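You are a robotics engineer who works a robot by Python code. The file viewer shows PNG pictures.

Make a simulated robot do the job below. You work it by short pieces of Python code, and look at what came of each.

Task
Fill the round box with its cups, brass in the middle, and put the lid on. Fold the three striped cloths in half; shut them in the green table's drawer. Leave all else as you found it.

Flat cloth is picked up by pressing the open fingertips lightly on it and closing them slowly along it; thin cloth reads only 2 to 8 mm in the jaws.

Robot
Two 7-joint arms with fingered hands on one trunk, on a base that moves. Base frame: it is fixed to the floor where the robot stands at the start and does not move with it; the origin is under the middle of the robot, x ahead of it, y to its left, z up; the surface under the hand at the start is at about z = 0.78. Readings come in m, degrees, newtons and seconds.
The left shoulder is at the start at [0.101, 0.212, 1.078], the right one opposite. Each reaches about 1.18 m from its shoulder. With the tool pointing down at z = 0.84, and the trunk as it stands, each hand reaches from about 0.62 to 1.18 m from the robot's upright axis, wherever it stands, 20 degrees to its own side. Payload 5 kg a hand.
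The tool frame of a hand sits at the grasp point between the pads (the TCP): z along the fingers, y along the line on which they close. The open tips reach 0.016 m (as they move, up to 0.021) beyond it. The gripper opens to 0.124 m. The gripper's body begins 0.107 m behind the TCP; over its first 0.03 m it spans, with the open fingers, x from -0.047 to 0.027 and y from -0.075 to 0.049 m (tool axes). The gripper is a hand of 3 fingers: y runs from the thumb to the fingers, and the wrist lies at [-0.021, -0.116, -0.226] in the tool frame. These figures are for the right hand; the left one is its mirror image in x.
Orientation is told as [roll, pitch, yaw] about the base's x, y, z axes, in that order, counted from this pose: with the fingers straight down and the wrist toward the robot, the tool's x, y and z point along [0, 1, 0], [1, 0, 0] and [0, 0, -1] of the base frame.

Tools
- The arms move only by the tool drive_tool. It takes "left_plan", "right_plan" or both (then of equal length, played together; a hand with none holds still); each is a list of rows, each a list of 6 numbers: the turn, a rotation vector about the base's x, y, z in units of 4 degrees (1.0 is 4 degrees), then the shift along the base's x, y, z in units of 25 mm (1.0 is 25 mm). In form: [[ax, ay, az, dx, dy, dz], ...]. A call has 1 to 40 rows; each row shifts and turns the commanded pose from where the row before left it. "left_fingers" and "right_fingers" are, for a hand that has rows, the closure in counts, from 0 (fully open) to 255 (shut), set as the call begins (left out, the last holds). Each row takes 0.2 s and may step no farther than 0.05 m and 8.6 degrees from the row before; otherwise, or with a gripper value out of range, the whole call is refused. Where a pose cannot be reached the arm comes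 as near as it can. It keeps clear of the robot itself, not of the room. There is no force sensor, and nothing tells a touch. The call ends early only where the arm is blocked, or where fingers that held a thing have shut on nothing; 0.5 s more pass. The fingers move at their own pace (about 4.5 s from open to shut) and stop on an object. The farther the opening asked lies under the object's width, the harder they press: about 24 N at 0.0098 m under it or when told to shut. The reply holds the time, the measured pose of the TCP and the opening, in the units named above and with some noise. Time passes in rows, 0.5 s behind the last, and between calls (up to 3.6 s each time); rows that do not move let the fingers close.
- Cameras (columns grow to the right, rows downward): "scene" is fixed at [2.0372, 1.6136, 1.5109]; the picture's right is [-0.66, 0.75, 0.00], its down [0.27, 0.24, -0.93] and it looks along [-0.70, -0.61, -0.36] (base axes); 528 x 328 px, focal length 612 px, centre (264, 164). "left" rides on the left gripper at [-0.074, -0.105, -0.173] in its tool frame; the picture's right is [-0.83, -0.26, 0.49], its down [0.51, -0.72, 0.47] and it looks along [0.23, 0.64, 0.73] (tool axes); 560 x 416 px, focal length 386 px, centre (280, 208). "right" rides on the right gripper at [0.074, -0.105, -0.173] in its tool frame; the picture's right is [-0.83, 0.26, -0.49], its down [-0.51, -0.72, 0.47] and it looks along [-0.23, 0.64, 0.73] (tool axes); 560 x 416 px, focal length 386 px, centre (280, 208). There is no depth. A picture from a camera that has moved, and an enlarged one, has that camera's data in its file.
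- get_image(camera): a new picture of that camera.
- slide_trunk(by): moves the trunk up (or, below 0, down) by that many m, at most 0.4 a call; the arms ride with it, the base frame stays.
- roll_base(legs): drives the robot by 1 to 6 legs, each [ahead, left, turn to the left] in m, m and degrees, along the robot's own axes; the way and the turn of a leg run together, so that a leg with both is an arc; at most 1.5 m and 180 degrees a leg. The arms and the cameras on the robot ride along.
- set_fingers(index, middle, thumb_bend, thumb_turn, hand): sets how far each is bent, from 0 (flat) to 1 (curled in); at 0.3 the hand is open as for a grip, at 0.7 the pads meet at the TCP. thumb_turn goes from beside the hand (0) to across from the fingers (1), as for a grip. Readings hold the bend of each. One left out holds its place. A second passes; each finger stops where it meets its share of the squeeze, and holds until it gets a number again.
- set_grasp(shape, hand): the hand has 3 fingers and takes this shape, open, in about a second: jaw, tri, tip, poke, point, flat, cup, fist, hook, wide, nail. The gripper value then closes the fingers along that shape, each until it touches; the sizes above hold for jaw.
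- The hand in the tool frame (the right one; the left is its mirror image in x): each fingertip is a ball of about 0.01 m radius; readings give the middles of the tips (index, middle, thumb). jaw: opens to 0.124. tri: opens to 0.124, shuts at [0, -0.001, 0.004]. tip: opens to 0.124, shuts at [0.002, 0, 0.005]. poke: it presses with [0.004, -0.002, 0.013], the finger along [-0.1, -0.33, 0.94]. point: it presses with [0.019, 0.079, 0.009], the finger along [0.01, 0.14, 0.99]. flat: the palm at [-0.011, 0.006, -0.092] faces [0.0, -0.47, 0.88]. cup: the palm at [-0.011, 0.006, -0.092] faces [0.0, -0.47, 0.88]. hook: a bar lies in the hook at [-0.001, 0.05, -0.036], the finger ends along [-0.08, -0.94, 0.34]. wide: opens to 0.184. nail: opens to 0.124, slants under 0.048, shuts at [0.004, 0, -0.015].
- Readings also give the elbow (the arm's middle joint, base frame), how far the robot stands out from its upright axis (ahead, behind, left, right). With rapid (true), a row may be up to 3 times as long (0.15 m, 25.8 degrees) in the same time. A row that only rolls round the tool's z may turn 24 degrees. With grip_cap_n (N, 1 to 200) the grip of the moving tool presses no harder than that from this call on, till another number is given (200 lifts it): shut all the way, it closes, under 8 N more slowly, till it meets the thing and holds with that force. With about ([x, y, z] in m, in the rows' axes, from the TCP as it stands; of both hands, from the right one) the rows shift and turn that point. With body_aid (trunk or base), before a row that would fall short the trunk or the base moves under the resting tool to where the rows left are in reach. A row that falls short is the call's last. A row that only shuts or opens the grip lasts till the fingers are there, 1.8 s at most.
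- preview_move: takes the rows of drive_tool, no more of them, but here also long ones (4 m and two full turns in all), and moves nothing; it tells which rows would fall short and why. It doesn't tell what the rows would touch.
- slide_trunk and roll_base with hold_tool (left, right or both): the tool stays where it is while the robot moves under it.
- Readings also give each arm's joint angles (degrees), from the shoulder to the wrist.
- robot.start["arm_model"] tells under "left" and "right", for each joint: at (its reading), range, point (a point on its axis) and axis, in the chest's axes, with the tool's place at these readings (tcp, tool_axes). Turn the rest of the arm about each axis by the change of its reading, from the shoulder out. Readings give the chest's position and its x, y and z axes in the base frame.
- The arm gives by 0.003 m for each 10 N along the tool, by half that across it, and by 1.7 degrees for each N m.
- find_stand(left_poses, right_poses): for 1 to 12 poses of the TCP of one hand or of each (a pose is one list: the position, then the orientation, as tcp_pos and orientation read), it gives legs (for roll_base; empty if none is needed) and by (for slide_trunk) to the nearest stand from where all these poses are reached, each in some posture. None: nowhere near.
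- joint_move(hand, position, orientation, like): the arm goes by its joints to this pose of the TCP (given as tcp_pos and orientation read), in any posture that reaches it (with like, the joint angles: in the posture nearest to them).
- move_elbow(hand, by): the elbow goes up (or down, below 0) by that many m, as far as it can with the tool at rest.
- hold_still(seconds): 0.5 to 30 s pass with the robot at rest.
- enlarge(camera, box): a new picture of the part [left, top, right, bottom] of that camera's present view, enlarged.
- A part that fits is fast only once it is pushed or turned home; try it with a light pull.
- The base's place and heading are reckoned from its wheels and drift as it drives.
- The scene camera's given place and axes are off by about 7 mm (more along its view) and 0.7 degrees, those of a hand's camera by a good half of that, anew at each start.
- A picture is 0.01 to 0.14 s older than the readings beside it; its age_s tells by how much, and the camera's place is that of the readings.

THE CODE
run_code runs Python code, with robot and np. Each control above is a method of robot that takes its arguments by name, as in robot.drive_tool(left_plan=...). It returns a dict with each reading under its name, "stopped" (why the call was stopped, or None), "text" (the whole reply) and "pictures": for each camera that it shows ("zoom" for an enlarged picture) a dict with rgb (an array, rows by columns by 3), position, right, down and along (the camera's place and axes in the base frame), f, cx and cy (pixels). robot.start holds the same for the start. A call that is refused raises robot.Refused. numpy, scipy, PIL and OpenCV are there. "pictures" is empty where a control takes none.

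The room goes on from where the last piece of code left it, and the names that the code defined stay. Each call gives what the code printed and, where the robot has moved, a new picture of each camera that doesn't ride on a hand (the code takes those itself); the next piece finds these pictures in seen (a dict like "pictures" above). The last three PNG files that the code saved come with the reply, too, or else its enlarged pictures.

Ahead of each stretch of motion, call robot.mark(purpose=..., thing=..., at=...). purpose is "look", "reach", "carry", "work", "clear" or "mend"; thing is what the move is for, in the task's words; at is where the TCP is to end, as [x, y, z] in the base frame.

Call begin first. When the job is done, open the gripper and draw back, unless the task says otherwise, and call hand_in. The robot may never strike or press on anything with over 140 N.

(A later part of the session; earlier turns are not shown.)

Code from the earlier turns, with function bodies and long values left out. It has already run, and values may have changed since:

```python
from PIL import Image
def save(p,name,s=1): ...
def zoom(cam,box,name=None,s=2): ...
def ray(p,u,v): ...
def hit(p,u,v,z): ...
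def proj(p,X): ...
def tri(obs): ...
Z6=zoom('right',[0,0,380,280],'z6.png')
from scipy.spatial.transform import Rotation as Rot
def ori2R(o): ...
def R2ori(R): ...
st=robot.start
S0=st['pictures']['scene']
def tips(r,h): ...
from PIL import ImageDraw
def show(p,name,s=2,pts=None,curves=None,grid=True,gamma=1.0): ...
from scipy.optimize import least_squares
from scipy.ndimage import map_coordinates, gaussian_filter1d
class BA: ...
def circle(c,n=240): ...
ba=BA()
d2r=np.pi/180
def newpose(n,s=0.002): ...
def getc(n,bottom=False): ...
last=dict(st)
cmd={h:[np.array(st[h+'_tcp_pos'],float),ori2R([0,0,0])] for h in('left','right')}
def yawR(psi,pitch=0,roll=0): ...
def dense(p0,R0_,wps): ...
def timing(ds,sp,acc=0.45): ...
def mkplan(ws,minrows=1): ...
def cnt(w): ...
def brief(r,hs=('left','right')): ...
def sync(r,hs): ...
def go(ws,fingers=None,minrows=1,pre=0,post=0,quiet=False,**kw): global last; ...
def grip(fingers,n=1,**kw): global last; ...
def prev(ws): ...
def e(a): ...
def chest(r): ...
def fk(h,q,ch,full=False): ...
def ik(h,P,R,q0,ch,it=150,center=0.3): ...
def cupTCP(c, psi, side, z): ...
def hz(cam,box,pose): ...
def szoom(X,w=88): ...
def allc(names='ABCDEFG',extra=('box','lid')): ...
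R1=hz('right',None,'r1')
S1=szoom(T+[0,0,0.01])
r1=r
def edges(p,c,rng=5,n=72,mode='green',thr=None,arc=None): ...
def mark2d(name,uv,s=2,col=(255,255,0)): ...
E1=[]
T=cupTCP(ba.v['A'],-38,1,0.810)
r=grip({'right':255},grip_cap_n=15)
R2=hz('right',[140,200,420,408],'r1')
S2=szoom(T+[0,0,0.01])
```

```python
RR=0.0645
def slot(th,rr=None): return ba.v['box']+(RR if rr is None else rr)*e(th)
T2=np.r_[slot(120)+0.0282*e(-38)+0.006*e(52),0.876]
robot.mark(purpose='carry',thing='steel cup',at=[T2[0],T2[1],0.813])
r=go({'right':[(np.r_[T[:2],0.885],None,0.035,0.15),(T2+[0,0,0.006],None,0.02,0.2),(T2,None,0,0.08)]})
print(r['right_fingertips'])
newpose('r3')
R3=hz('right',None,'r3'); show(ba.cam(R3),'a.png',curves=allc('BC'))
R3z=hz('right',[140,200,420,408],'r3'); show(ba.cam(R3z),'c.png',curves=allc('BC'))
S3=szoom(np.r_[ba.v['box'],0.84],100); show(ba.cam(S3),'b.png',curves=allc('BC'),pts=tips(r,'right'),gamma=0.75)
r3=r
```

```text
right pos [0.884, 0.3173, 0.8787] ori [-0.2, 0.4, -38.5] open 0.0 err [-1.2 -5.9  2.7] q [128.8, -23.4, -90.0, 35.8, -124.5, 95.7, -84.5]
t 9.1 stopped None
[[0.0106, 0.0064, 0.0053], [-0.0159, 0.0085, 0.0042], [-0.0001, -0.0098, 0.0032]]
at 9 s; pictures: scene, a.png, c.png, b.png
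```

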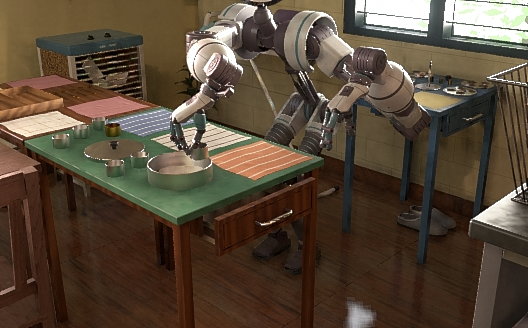

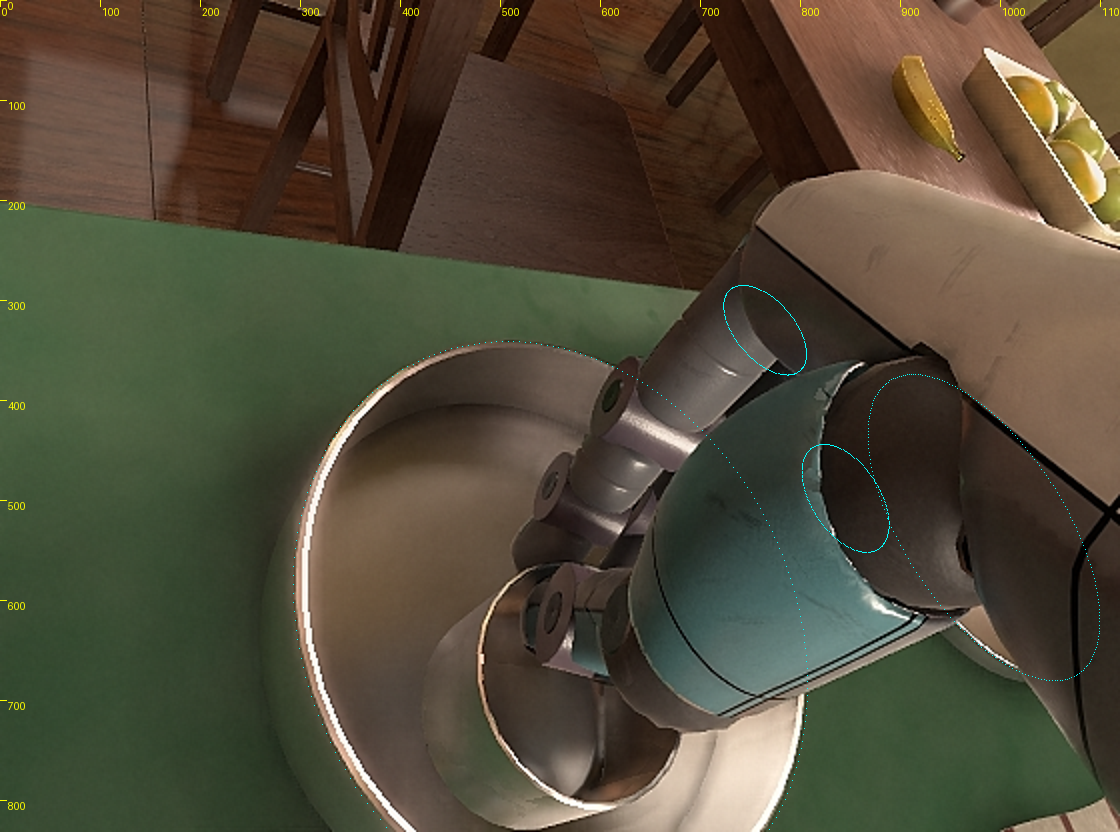

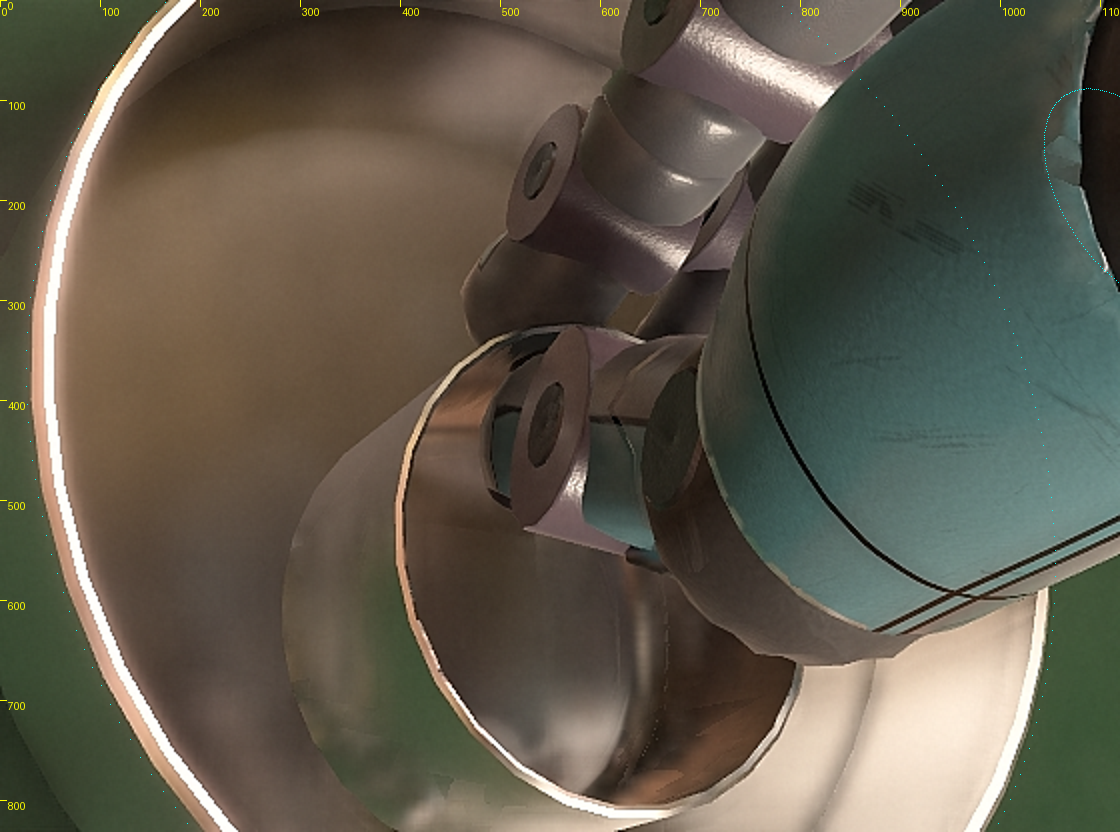

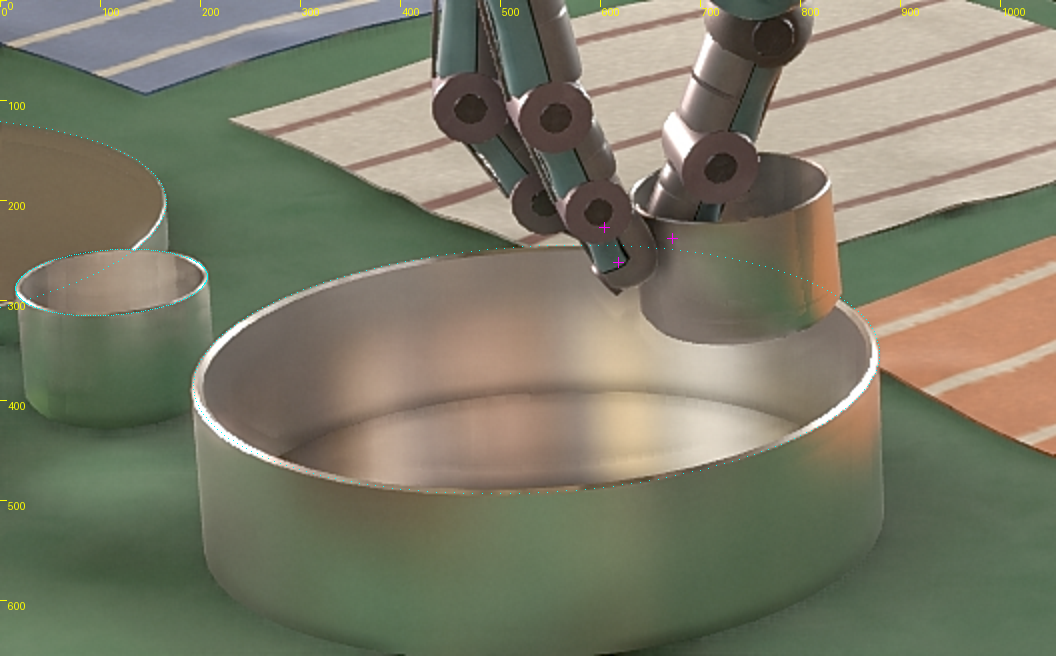

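```python
def circ3(c,tilt,r,dz=0,n=360):
    Rm=Rot.from_rotvec([tilt[0],tilt[1],0]).as_matrix(); t=np.linspace(0,2*np.pi,n,endpoint=False)
    return np.array(c)+np.stack([r*np.cos(t),r*np.sin(t),np.full(n,dz)],1)@Rm.T
def cdist(q,X,uv):
    P=proj(q,X); t=np.roll(P,-1,0)-np.roll(P,1,0); nn=np.stack([t[:,1],-t[:,0]],1); nn/=np.linalg.norm(nn,axis=1)[:,None]
    k=np.argmin(((uv[:,None]-P[None])**2).sum(2),1); return ((uv-P[k])*nn[k]).sum(1)
def fit3(obs,c0,r,tsig=0.1):
    # obs: (picture, points(2x), dz, sigma)
    O=[(ba.cam(p),np.array(uv,float).reshape(-1,2)/2,dz,sg) for p,uv,dz,sg in obs]
    f=lambda x:np.concatenate([cdist(q,circ3(x[:3],x[3:],r,dz),uv)/sg for q,uv,dz,sg in O]+[x[3:]/tsig,(x[:3]-c0)/0.02])
    s_=least_squares(f,np.r_[c0,0,0],loss='soft_l1',x_scale=[.001]*3+[.02]*2); print('rms',np.sqrt(np.mean(s_.fun**2)).round(2))
    return s_.x
uv=edges(R3,getc('box')(ba.v),rng=4); ba.circ('auto_box3',getc('box'),R3,uv,sig=0.5*np.sqrt(len(uv)/6)); print(len(uv))
ba.known('rtip3',tips(r3,'right')[0],S3,622,259,sig=2.5,pose='r3')
ba.solve(); print(ba.v['pose_r3'],ba.v['box'],ba.v['zt'])
x=fit3([(R3z,[(560,323),(490,340),(430,392),(398,480),(399,570),(424,665),(480,751),(560,803),(630,819),(720,796),(778,745),(800,675)],0,1),
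        (R3z,[(310,500),(283,580),(290,690),(325,775)],-0.036,1.5),
        (S3,[(631,199),(660,219),(730,223),(800,209),(831,180),(810,159),(770,152)],0,0.7),(S3,[(670,335),(730,345),(800,334)],-0.037,1)],np.r_[.86,.33,.888],0.029)
print(x[:3],x[3:]/d2r)
def inhand(x,r,h='right',dz=-0.038):
    b=x[:3]+Rot.from_rotvec([x[3],x[4],0]).apply([0,0,dz]); R=ori2R(r[h+'_orientation'])
    print('rim in tool',R.T@(x[:3]-r[h+'_tcp_pos']),'bottom in tool',R.T@(b-r[h+'_tcp_pos']),'bottom',b, 'axis in tool',R.T@Rot.from_rotvec([x[3],x[4],0]).apply([0,0,-1]))
    return b
b=inhand(x,r3); print(slot(120))
```

```text
28
[-0.0004  0.0007  0.0013  0.      0.0007 -0.0003] [0.8917 0.2797] [0.7791]
rms 0.9
[0.8593 0.3306 0.8879] [0.9325 2.5254]
rim in tool [-0.005  -0.0277 -0.009 ] bottom in tool [-0.0054 -0.0291  0.029 ] bottom [0.8576 0.3312 0.85  ] axis in tool [-0.0112 -0.0376  0.9992]
[0.8594 0.3356]
at 9 s; pictures: none, as the robot has not moved
```

```python
def placeTCP(xy,psi,off,z): 
    return np.r_[np.array(xy)-(yawR(psi)@np.r_[off,0])[:2],z]
offA=[-0.0054,-0.0291]
P=placeTCP(slot(120),-22,offA,0.8135)
robot.mark(purpose='carry',thing='steel cup',at=P.tolist())
cmd['right'][0]=cmd['right'][0]
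r=go({'right':[(np.r_[P[:2]+0.002*e(-60),0.866],yawR(-22),0.008,0.06),(np.r_[P[:2],0.825],None,0.005,0.08),(P,None,0,0.03)]})
S4=szoom(np.r_[ba.v['box'],0.83],100); show(ba.cam(S4),'b.png',curves=allc('BC')+[circle([*slot(120),0.8195,0.029])],gamma=0.75)
newpose('r4');R4=hz('right',None,'r4'); show(ba.cam(R4),'a.png',curves=allc('BC')+[circle([*slot(120),0.8195,0.029])])
```

```text
right pos [0.8876, 0.3243, 0.8161] ori [0.1, 0.4, -22.5] open 0.0 err [-0.8 -5.4  2.6] q [124.9, -17.9, -93.0, 45.7, -126.0, 85.3, -91.4]
t 12.1 stopped None
at 12 s; pictures: scene, b.png, a.png
```

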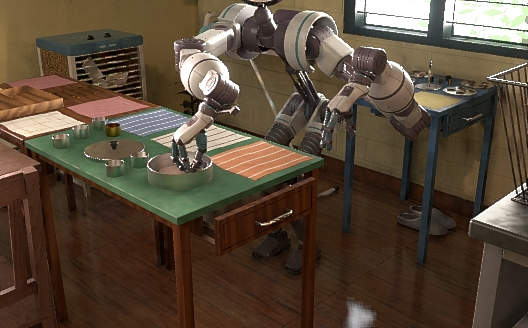

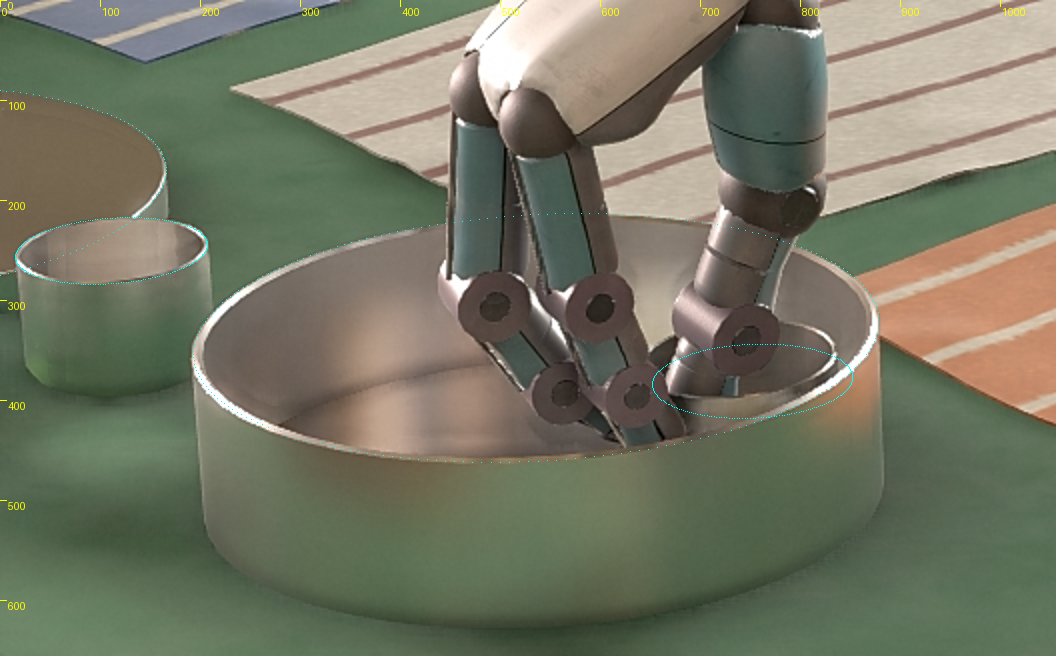

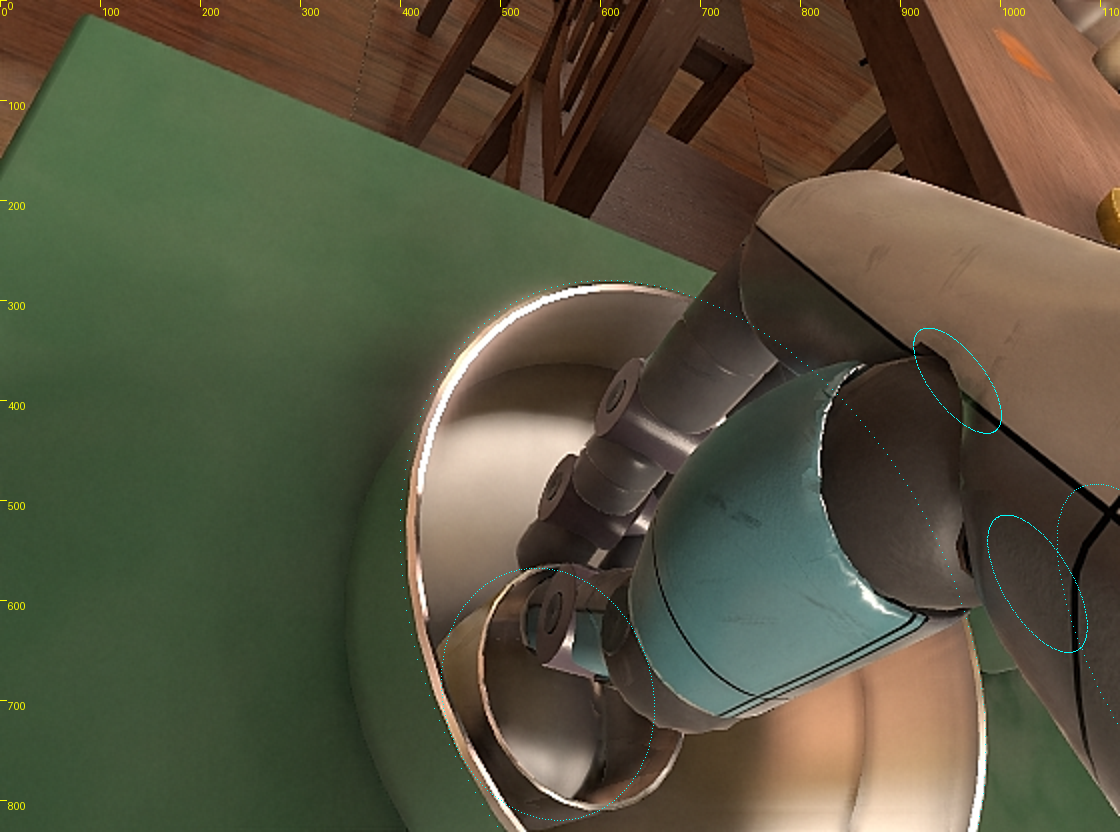

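```python
print(last['text'][:300])
cmd['right']=[cmd['right'][0]+np.array([-0.0008,-0.0056,0.0026]),ori2R([-0.05,0.37,-22.48])]
cmd['left']=[np.array(st['left_tcp_pos']),ori2R(st['left_orientation'])]
_go=go
def go(ws,fingers=None,**kw):
    r=_go(ws,fingers,**kw)
    for h in ws:
        er=np.array(r[h+'_tcp_pos'])-cmd[h][0]
        if np.linalg.norm(er)>0.002 and not r['stopped']: print('!!',h,'off by',er,[ (k,v) for k,v in r.items() if 'short' in k or 'note' in k], r['text'][:200].replace('\n',' | '))
    return r
r=go({'right':[(P+[0,0,0.001],yawR(-22),0.002,0.03),(P,None,0,0.02)]})
robot.mark(purpose='clear',thing='steel cup',at=[P[0],P[1],0.86])
r=grip({'right':cnt(0.016)})
TB=cupTCP(ba.v['B'],-35,1,0.810)
robot.mark(purpose='reach',thing='steel cup',at=TB.tolist())
r=go({'right':[(np.r_[P[:2],0.875],None,0.025,0.12),(np.r_[TB[:2],0.87],yawR(-35),0.025,0.2),(TB+[0,0,0.03],None,0,0.08)]},{'right':cnt(0.018)})
newpose('r5');R5=hz('right',None,'r5'); show(ba.cam(R5),'a.png',curves=allc('BC')+[circle([*slot(120),0.8195,0.029])])
S5=szoom(np.r_[0.9,0.22,0.83],120); show(ba.cam(S5),'b.png',curves=allc('BC')+[circle([*slot(120),0.8195,0.029])],pts=tips(r,'right'),gamma=0.75)
```

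```text
clock: 12.1
left_tcp_pos: [0.5451, 0.6303, 0.8997]
left_orientation: [0.3, -0.2, 0.1]
left_opening: 0.1236
left_shape: jaw
left_bend: [0.3, 0.3, 0.3, 0.97]
left_fingertips: [[-0.0086, 0.0711, 0.004], [0.0162, 0.0712, 0.0053], [0.0007, -0.0721, 0.0014]]
left_joint angles: [26.2, 58.1, 45.6, 116.0, 68
right pos [0.8875, 0.3307, 0.8135] ori [-0.2, -0.1, -21.9] open 0.0 err [-0.9  1.   0. ] q [124.8, -18.9, -93.4, 44.3, -126.3, 84.7, -92.1]
t 12.8 stopped None
right pos [0.8877, 0.33, 0.8138] ori [-0.2, -0.1, -22.0] open 0.0162 err [-0.7  0.3  0.3] q [124.8, -18.9, -93.4, 44.3, -126.3, 84.7, -92.0]
t 14.3 stopped None
 tips [[0.008, 0.0175, 0.0044], [-0.0162, 0.017, 0.0036], [-0.0002, -0.0195, 0.0026]]
right pos [0.9337, 0.0896, 0.8399] ori [0.1, 0.1, -35.0] open 0.0172 err [-0.1  0.1 -0.1] q [126.7, 6.5, -91.7, 67.3, -126.0, 92.2, -84.3]
t 17.0 stopped None
at 17 s; pictures: scene, a.png, b.png
```

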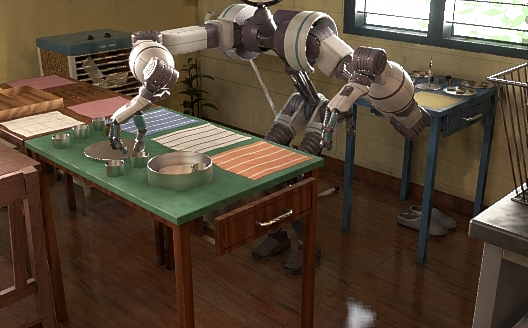

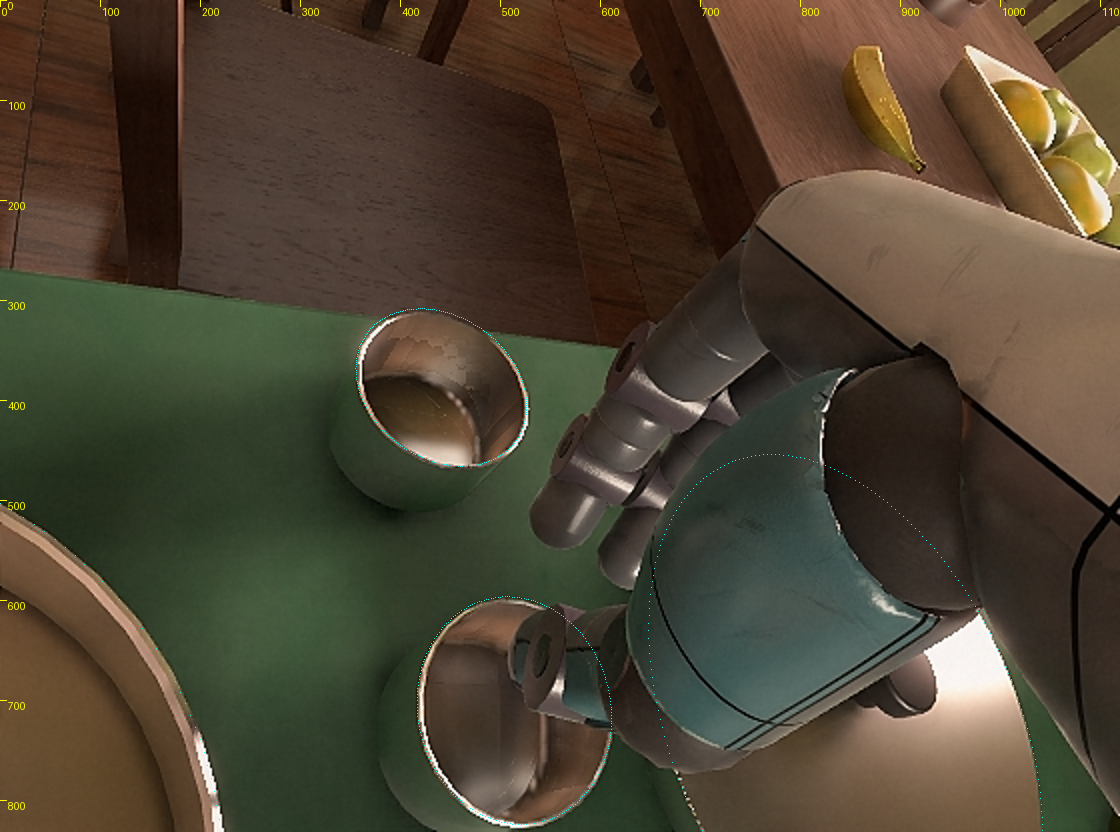

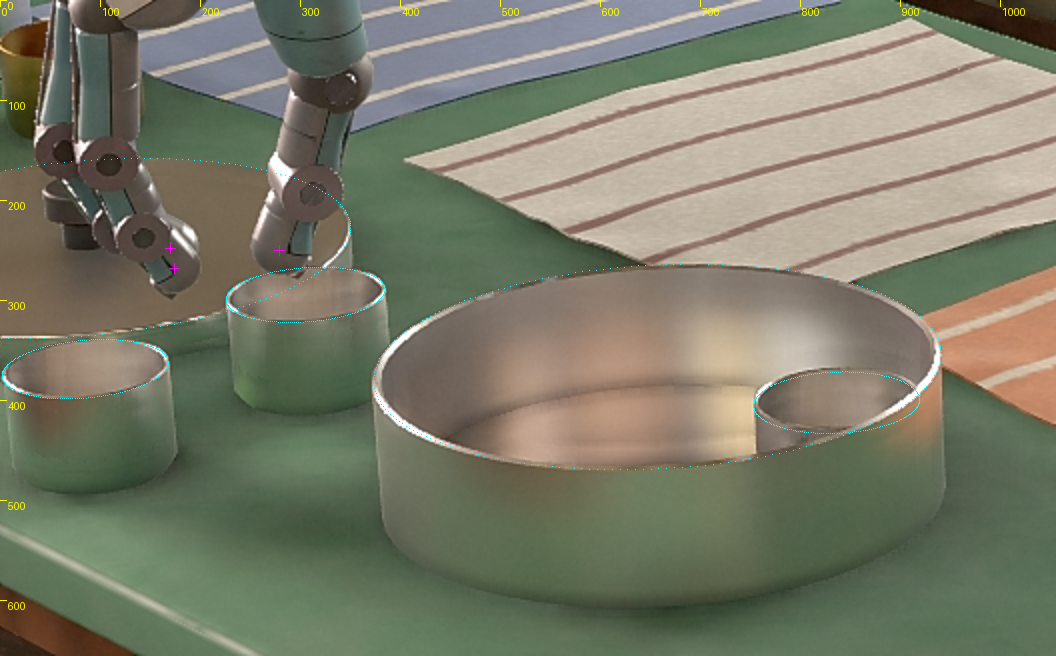

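```python
def cupTCP(c,psi,side,z):
    off=0.0278 if side>0 else -0.0268
    return np.r_[np.array(c[:2])+off*e(psi)+(0.005 if side>0 else 0.0038)*e(psi+90),z]
placed={'A':slot(120)}
def pc(): return [circle([*v,0.8205,0.029]) for v in placed.values()]
def heldcurves(r,rim=(-0.005,-0.0277,-0.009),bot=(-0.0054,-0.0291,0.027)):
    R=ori2R(r['right_orientation']); p=np.array(r['right_tcp_pos'])
    return [circle([*(p+R@np.array(k)),0.029]) for k in (rim,bot)]
TB=cupTCP(ba.v['B'],-35,1,0.810)
r=go({'right':[(TB+[0,0,0.015],None,0.005,0.08),(TB,None,0,0.05)]})
r=grip({'right':255})
P=placeTCP(slot(180),-20,offA,0.814)
robot.mark(purpose='carry',thing='steel cup',at=P.tolist())
r=go({'right':[(np.r_[TB[:2],0.888],None,0.035,0.15),(np.r_[P[:2],0.884],yawR(-20),0.012,0.2),(np.r_[P[:2],0.871],None,0,0.08)]})
newpose('r6');R6=hz('right',None,'r6'); show(ba.cam(R6),'a.png',curves=allc('C')+pc()+heldcurves(r))
S6=szoom(np.r_[ba.v['box'],0.84],100); show(ba.cam(S6),'b.png',curves=allc('C')+pc()+heldcurves(r),gamma=0.75)
r6=r
```

```text
right pos [0.934, 0.0916, 0.8098] ori [0.0, 0.1, -35.0] open 0.0172 err [-0.6  0.2 -0.2] q [125.0, 6.1, -92.8, 66.8, -127.0, 90.7, -83.4]
t 18.0 stopped None
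right pos [0.934, 0.0916, 0.81] ori [0.1, 0.0, -35.0] open 0.0006 err [-0.6  0.2  0. ] q [125.0, 6.1, -92.8, 66.9, -127.1, 90.7, -83.3]
t 19.7 stopped None
 tips [[0.0087, 0.0058, 0.0048], [-0.0144, 0.0076, 0.0042], [-0.0003, -0.0113, 0.0033]]
right pos [0.8552, 0.2753, 0.8714] ori [0.0, 0.1, -19.8] open 0.0 err [-1.2  0.5  0.4] q [128.9, -7.4, -90.7, 64.8, -124.5, 91.3, -88.5]
t 22.4 stopped None
at 22 s; pictures: scene, a.png, b.png
```

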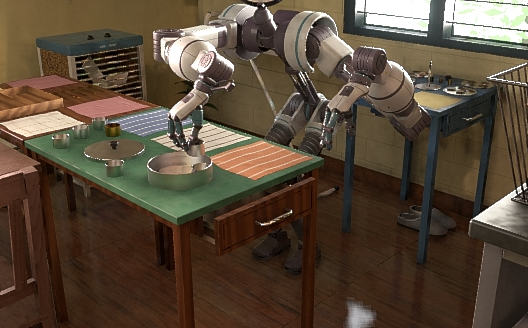

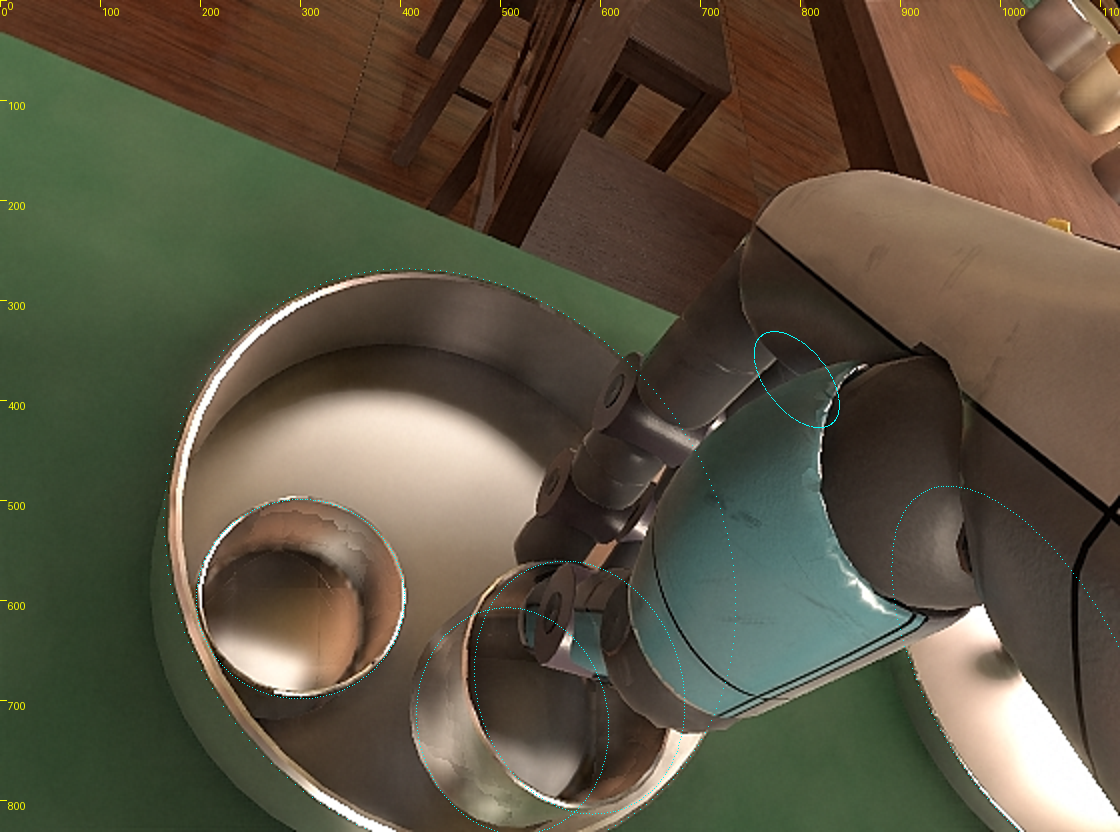

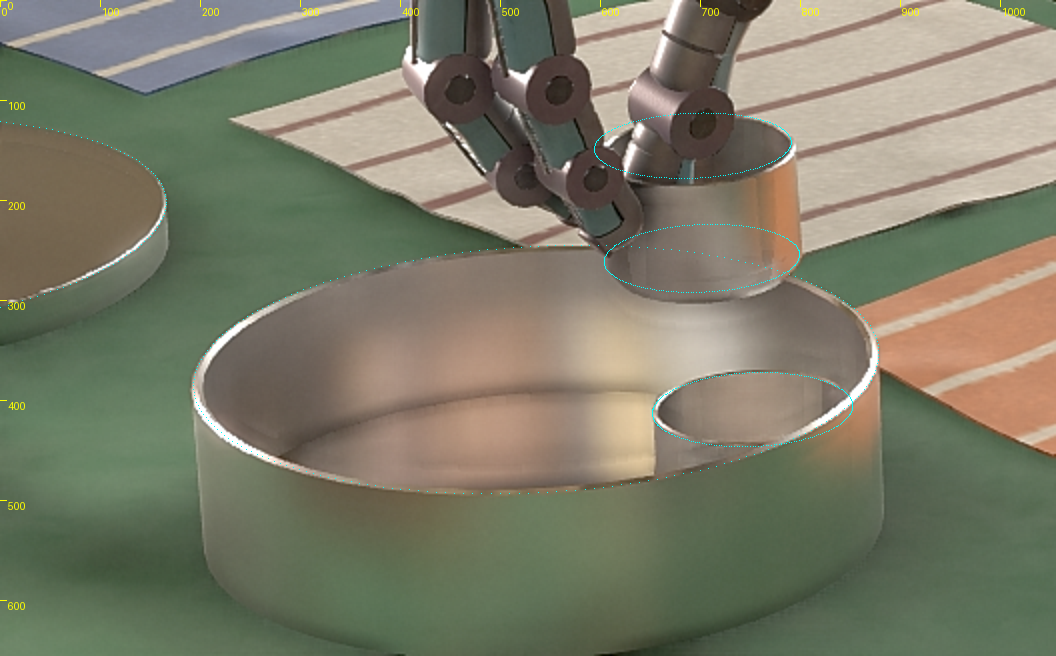

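```python
def resync(r,hs,g=0.7):
    for h in hs: cmd[h][0]=cmd[h][0]+g*(np.array(r[h+'_tcp_pos'])-cmd[h][0])
def go(ws,fingers=None,free=True,**kw):
    r=_go(ws,fingers,**kw)
    for h in ws:
        er=np.array(r[h+'_tcp_pos'])-cmd[h][0]
        if np.linalg.norm(er)>0.002 and not r['stopped']: print('!!',h,'off by',er,[l for l in r['text'].split('\n') if l.split(':')[0] not in st])
        if free: resync(r,[h],0.7 if np.linalg.norm(er)<0.002 else 1)
    return r
resync(r6,['right'])
P=placeTCP(slot(180),-20,[-0.0038,-0.0285],0.8145)
r=go({'right':[(np.r_[P[:2],0.86],None,0.005,0.06),(np.r_[P[:2],0.825],None,0.005,0.08),(P,None,0,0.03)]})
robot.mark(purpose='clear',thing='steel cup',at=[P[0],P[1],0.87])
r=grip({'right':cnt(0.016)}); placed['B']=slot(180)
TC=cupTCP(ba.v['C'],-5,1,0.810)
robot.mark(purpose='reach',thing='steel cup',at=TC.tolist())
r=go({'right':[(np.r_[P[:2],0.878],None,0.025,0.12),(np.r_[TC[:2],0.87],yawR(-5),0.025,0.22),(TC+[0,0,0.02],None,0.005,0.08),(TC,None,0,0.05)]},{'right':cnt(0.019)})
r=grip({'right':255})
P=placeTCP(slot(240),15,[-0.0045,-0.0288],0.8145)
robot.mark(purpose='carry',thing='steel cup',at=P.tolist())
r=go({'right':[(np.r_[TC[:2],0.89],None,0.035,0.15),(np.r_[P[:2],0.884],yawR(15),0.012,0.2),(np.r_[P[:2],0.871],None,0,0.08)]})
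newpose('r7');R7=hz('right',None,'r7'); show(ba.cam(R7),'a.png',curves=allc('')+pc()+heldcurves(r))
S7=szoom(np.r_[ba.v['box'],0.84],100); show(ba.cam(S7),'b.png',curves=allc('')+pc()+heldcurves(r),gamma=0.75)
r7=r
```

```text
right pos [0.8561, 0.2732, 0.8143] ori [-0.1, 0.1, -19.8] open 0.0 err [ 0.8 -0.3 -0.2] q [125.5, -7.2, -93.4, 64.9, -126.5, 88.5, -86.4]
t 23.9 stopped None
right pos [0.8562, 0.2731, 0.8147] ori [0.0, 0.1, -19.8] open 0.0156 err [ 0.4 -0.2  0.3] q [125.6, -7.2, -93.4, 64.9, -126.5, 88.5, -86.4]
t 25.3 stopped None
 tips [[0.0093, 0.0171, 0.0049], [-0.015, 0.0167, 0.0049], [0.0002, -0.0199, 0.0034]]
right pos [1.0361, 0.106, 0.8093] ori [-0.1, 0.2, -4.9] open 0.02 err [-0.1  0.2 -0.7] q [123.8, 1.5, -90.5, 45.9, -121.8, 65.1, -123.3]
t 28.5 stopped None
right pos [1.036, 0.1058, 0.8097] ori [-0.1, 0.2, -4.9] open 0.0002 err [-0.1 -0.1  0.2] q [123.8, 1.5, -90.5, 45.9, -121.8, 65.1, -123.2]
t 30.3 stopped None
 tips [[0.0085, 0.0078, 0.0041], [-0.0156, 0.008, 0.0042], [-0.0003, -0.0096, 0.0024]]
right pos [0.886, 0.2353, 0.8717] ori [-0.1, -0.1, 14.9] open 0.0 err [-0.1 -0.3  0.7] q [127.2, 4.2, -88.5, 72.2, -120.7, 70.3, -121.9]
t 32.8 stopped None
at 33 s; pictures: scene, a.png, b.png
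```

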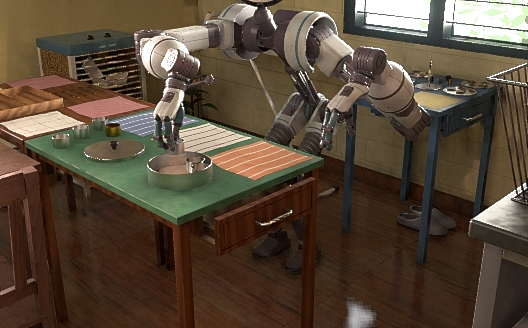

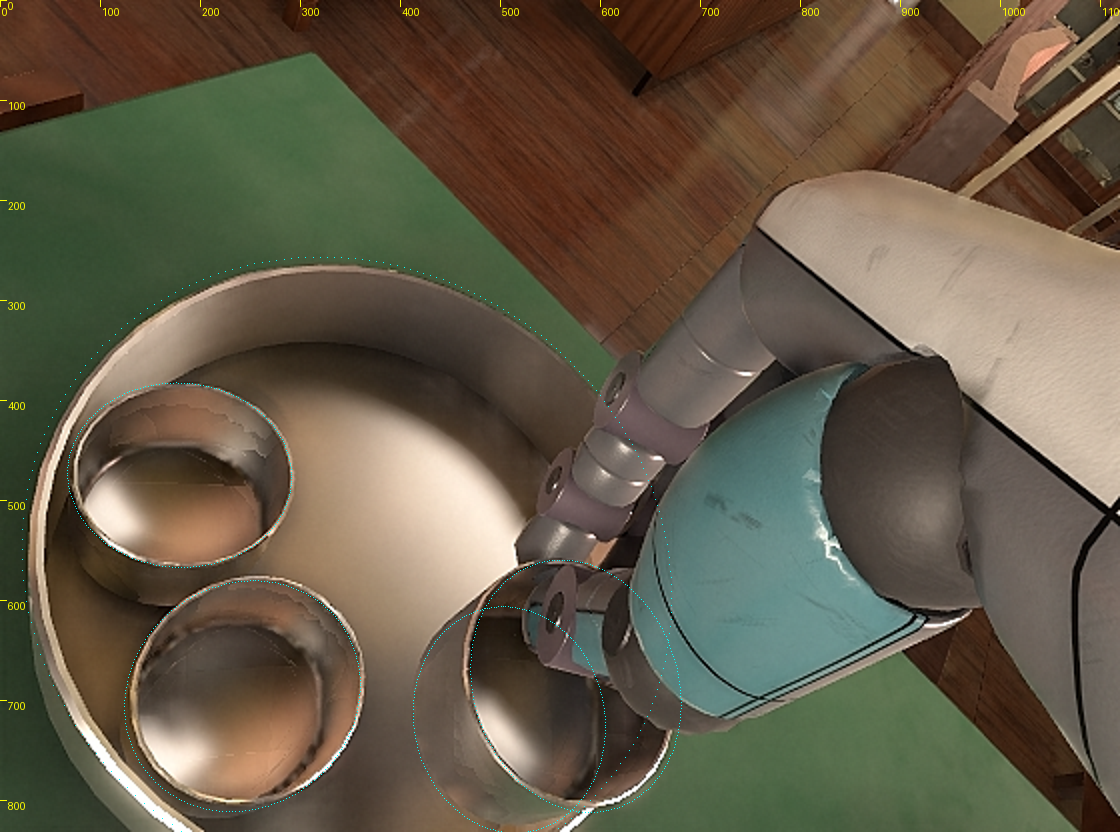

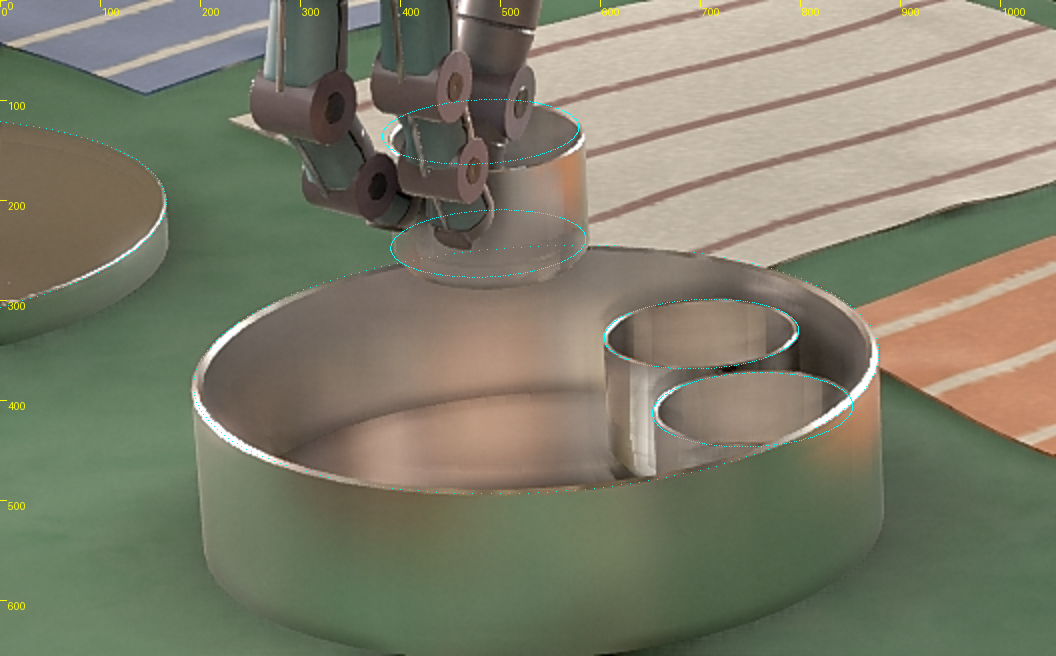

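```python
P=placeTCP(slot(240),15,[-0.0038,-0.0285],0.8145)
r=go({'right':[(np.r_[P[:2],0.86],None,0.005,0.06),(np.r_[P[:2],0.825],None,0.005,0.08),(P,None,0,0.03)]})
robot.mark(purpose='clear',thing='steel cup',at=[P[0],P[1],0.87])
r=grip({'right':cnt(0.016)}); placed['C']=slot(240)
TF=cupTCP(ba.v['F'],15,-1,0.8135)
robot.mark(purpose='reach',thing='steel cup',at=TF.tolist())
r=go({'right':[(np.r_[P[:2],0.89],None,0.035,0.14),(np.r_[TF[:2],0.885],yawR(15),0.03,0.24),(TF+[0,0,0.032],None,0,0.08)]},{'right':cnt(0.016)})
newpose('r8');R8=hz('right',None,'r8'); show(ba.cam(R8),'a.png',curves=allc('DEFG'),pts=tips(r,'right'))
S8=szoom(TF+[0.03,0,0.02]); show(ba.cam(S8),'b.png',curves=allc('DEFG'),pts=tips(r,'right'),gamma=0.75)
r8=r
rp=prev({'right':[(np.r_[slot(60)-0.027*e(47),0.88],yawR(47)),(np.r_[slot(60)-0.027*e(47),0.817],yawR(47))]})
```

```text
right pos [0.886, 0.2352, 0.8139] ori [-0.2, 0.0, 14.9] open 0.0 err [ 0.   0.3 -0.6] q [123.9, 4.1, -90.8, 72.0, -123.7, 67.4, -120.1]
t 34.4 stopped None
right pos [0.886, 0.2352, 0.8149] ori [-0.1, 0.0, 14.9] open 0.0166 err [0.  0.1 0.8] q [123.9, 4.1, -90.8, 72.0, -123.7, 67.4, -120.1]
t 35.7 stopped None
 tips [[0.0088, 0.0172, 0.0042], [-0.0164, 0.0174, 0.0043], [0.0, -0.0191, 0.0027]]
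right pos [0.737, -0.3216, 0.8461] ori [0.0, -0.2, 14.9] open 0.0168 err [ 0.1 -0.1  0.6] q [121.1, 71.2, -85.1, 115.3, -111.7, 58.6, -145.4]
t 39.9 stopped None
every row is in reach
right fingertips at the last pose, as now bent (base frame): [[0.91, 0.334, 0.812], [0.929, 0.317, 0.813], [0.892, 0.302, 0.814]]
at 40 s; pictures: scene, a.png, b.png
```

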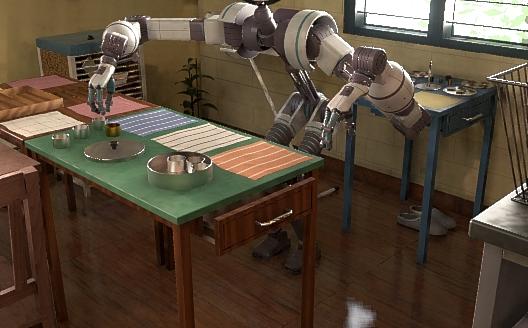

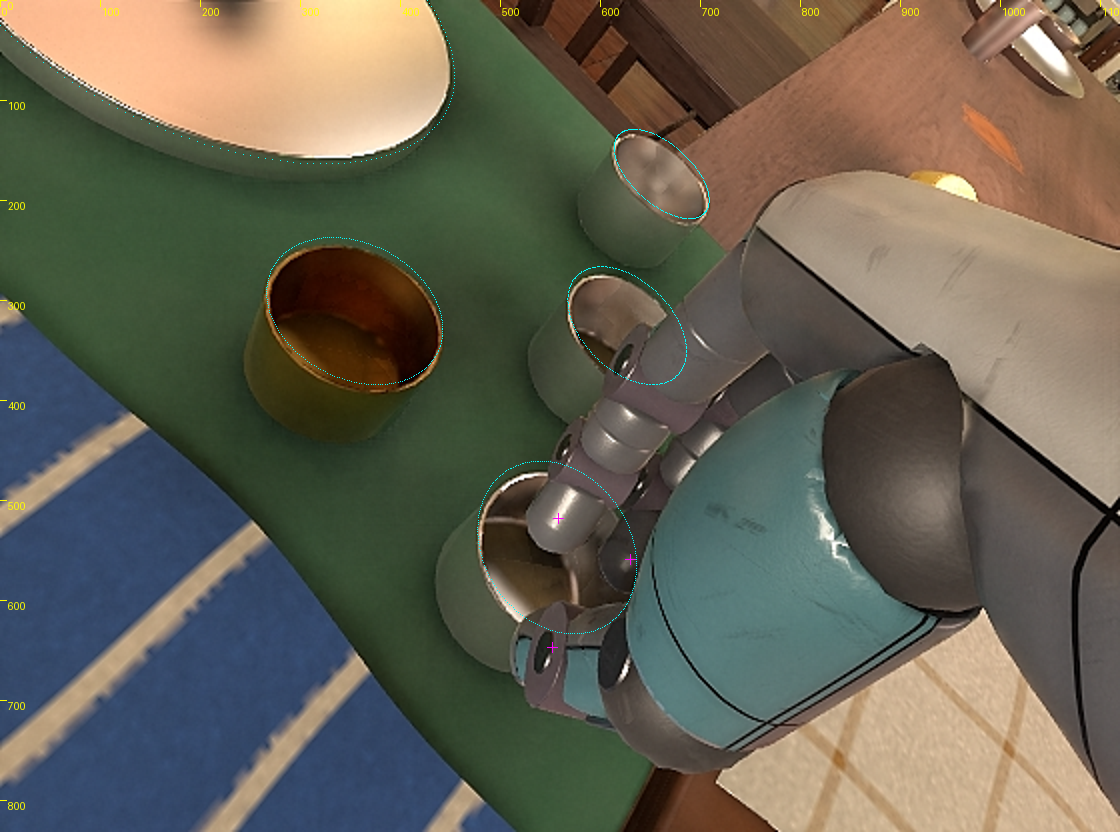

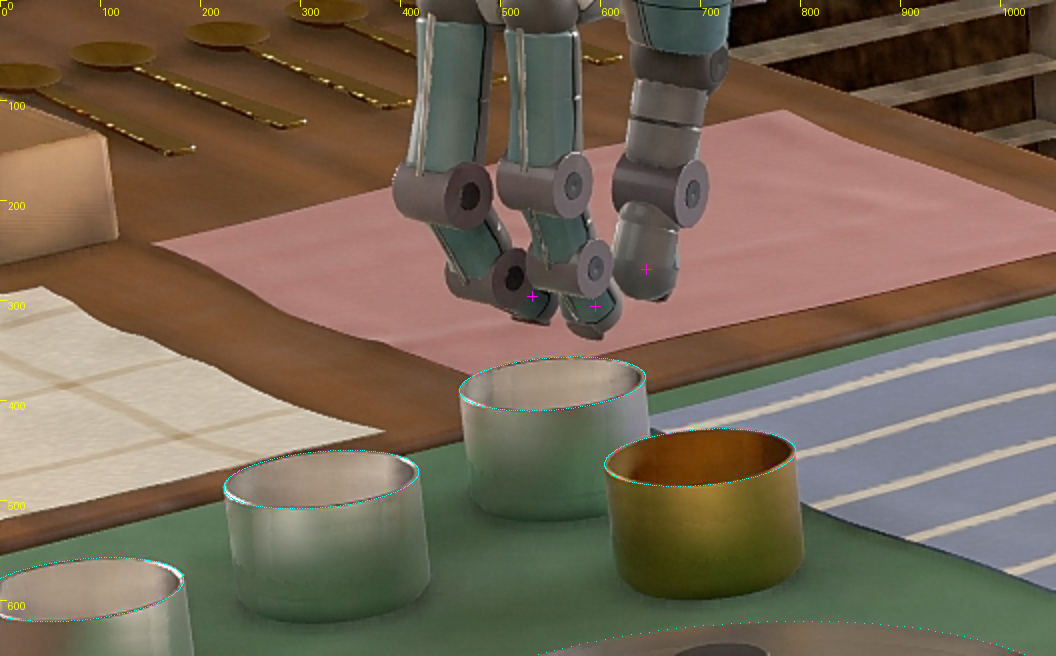

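```python
for n,uv in dict(G=[(340,245),(285,262),(265,305),(295,360),(380,394),(430,372),(443,330),(410,270)],D=[(635,134),(611,155),(635,200),(685,224),(709,200),(675,152)],E=[(605,274),(567,305),(585,350),(650,293)],F=[(535,472),(492,495),(478,545),(500,598),(535,627)]).items():
    c=list(getc(n)(ba.v)); ba.circ('man8_'+n,getc(n),R8,np.array(uv)/2,sig=1.0)
ba.circ('man8_lid',getc('lid'),R8,np.array([(0,22),(100,100),(220,148),(330,158),(410,138),(451,65),(428,0)])/2,sig=1.0)
for n in 'EFG':
    uv=edges(S8,getc(n)(ba.v),rng=4,n=36)
    if len(uv)>5: ba.circ('auto8_'+n,getc(n),S8,uv,sig=0.5*np.sqrt(len(uv)/6))
for X,uv in zip(tips(r8,'right')[[0,2]],[(593,307),(646,268)]): ba.known('rtip8',X,S8,*uv,sig=2,pose='r8')
for R_,pn in ((R7,'r7'),(R6,'r6')):
    uv=edges(R_,getc('box')(ba.v),rng=6); ba.circ('auto_box'+pn,getc('box'),R_,uv,sig=0.5*np.sqrt(len(uv)/6))
ba.solve()
for n in ['cam_scene','cam_right','zt','cup','boxd','lidd','D','E','F','G','lid','box','pose_r6','pose_r7','pose_r8']: print(n,ba.v[n],ba.sd[n])
R8z=hz('right',[220,190,380,310],'r8'); show(ba.cam(R8z),'a.png',curves=allc('DEFG'),pts=tips(r8,'right'),gamma=0.7)
show(ba.cam(R8),'c.png',curves=allc('DEFG'),pts=tips(r8,'right'))
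show(ba.cam(S8),'b.png',s=2,curves=allc('DEFG'),pts=tips(r8,'right'),gamma=0.7)
im=Image.open('b.png').crop((380,140,740,420)).resize((1080,840),Image.BICUBIC); im.save('b.png')
```

```text
cam_scene [-0.0019 -0.0002 -0.0199 -0.0089  0.004   0.0039] [0.0044 0.0027 0.0063 0.0013 0.0022 0.0017]
cam_right [-0.0009  0.0009  0.0025  0.0022 -0.0044  0.0008] [0.0009 0.0009 0.0011 0.0027 0.0031 0.0029]
zt [0.7783] [0.0011]
cup [0.0379 0.029 ] [0.0005 0.0001]
boxd [0.0509 0.0992] [0.0006 0.0004]
lidd [0.0135 0.1025] [0.0006 0.0004]
D [ 0.9737 -0.2548] [0.0018 0.002 ]
E [ 0.8683 -0.2901] [0.0016 0.0019]
F [ 0.7634 -0.3199] [0.0016 0.0019]
G [ 0.7786 -0.2202] [0.0014 0.0017]
lid [ 0.8895 -0.0608] [0.0014 0.0016]
box [0.8916 0.279 ] [0.001 0.001]
pose_r6 [-0.0002  0.0006  0.0018  0.0007  0.0009  0.0001] [0.0011 0.0011 0.0011 0.0032 0.003  0.0034]
pose_r7 [ 0.0003  0.0014  0.0009 -0.0003 -0.0006  0.0005] [0.0011 0.0012 0.0011 0.0032 0.003  0.0035]
pose_r8 [ 0.0006  0.0003  0.0002  0.0006 -0.0006 -0.0011] [0.0015 0.0017 0.0011 0.0031 0.0025 0.0028]
at 40 s; pictures: a.png, c.png, b.png
```

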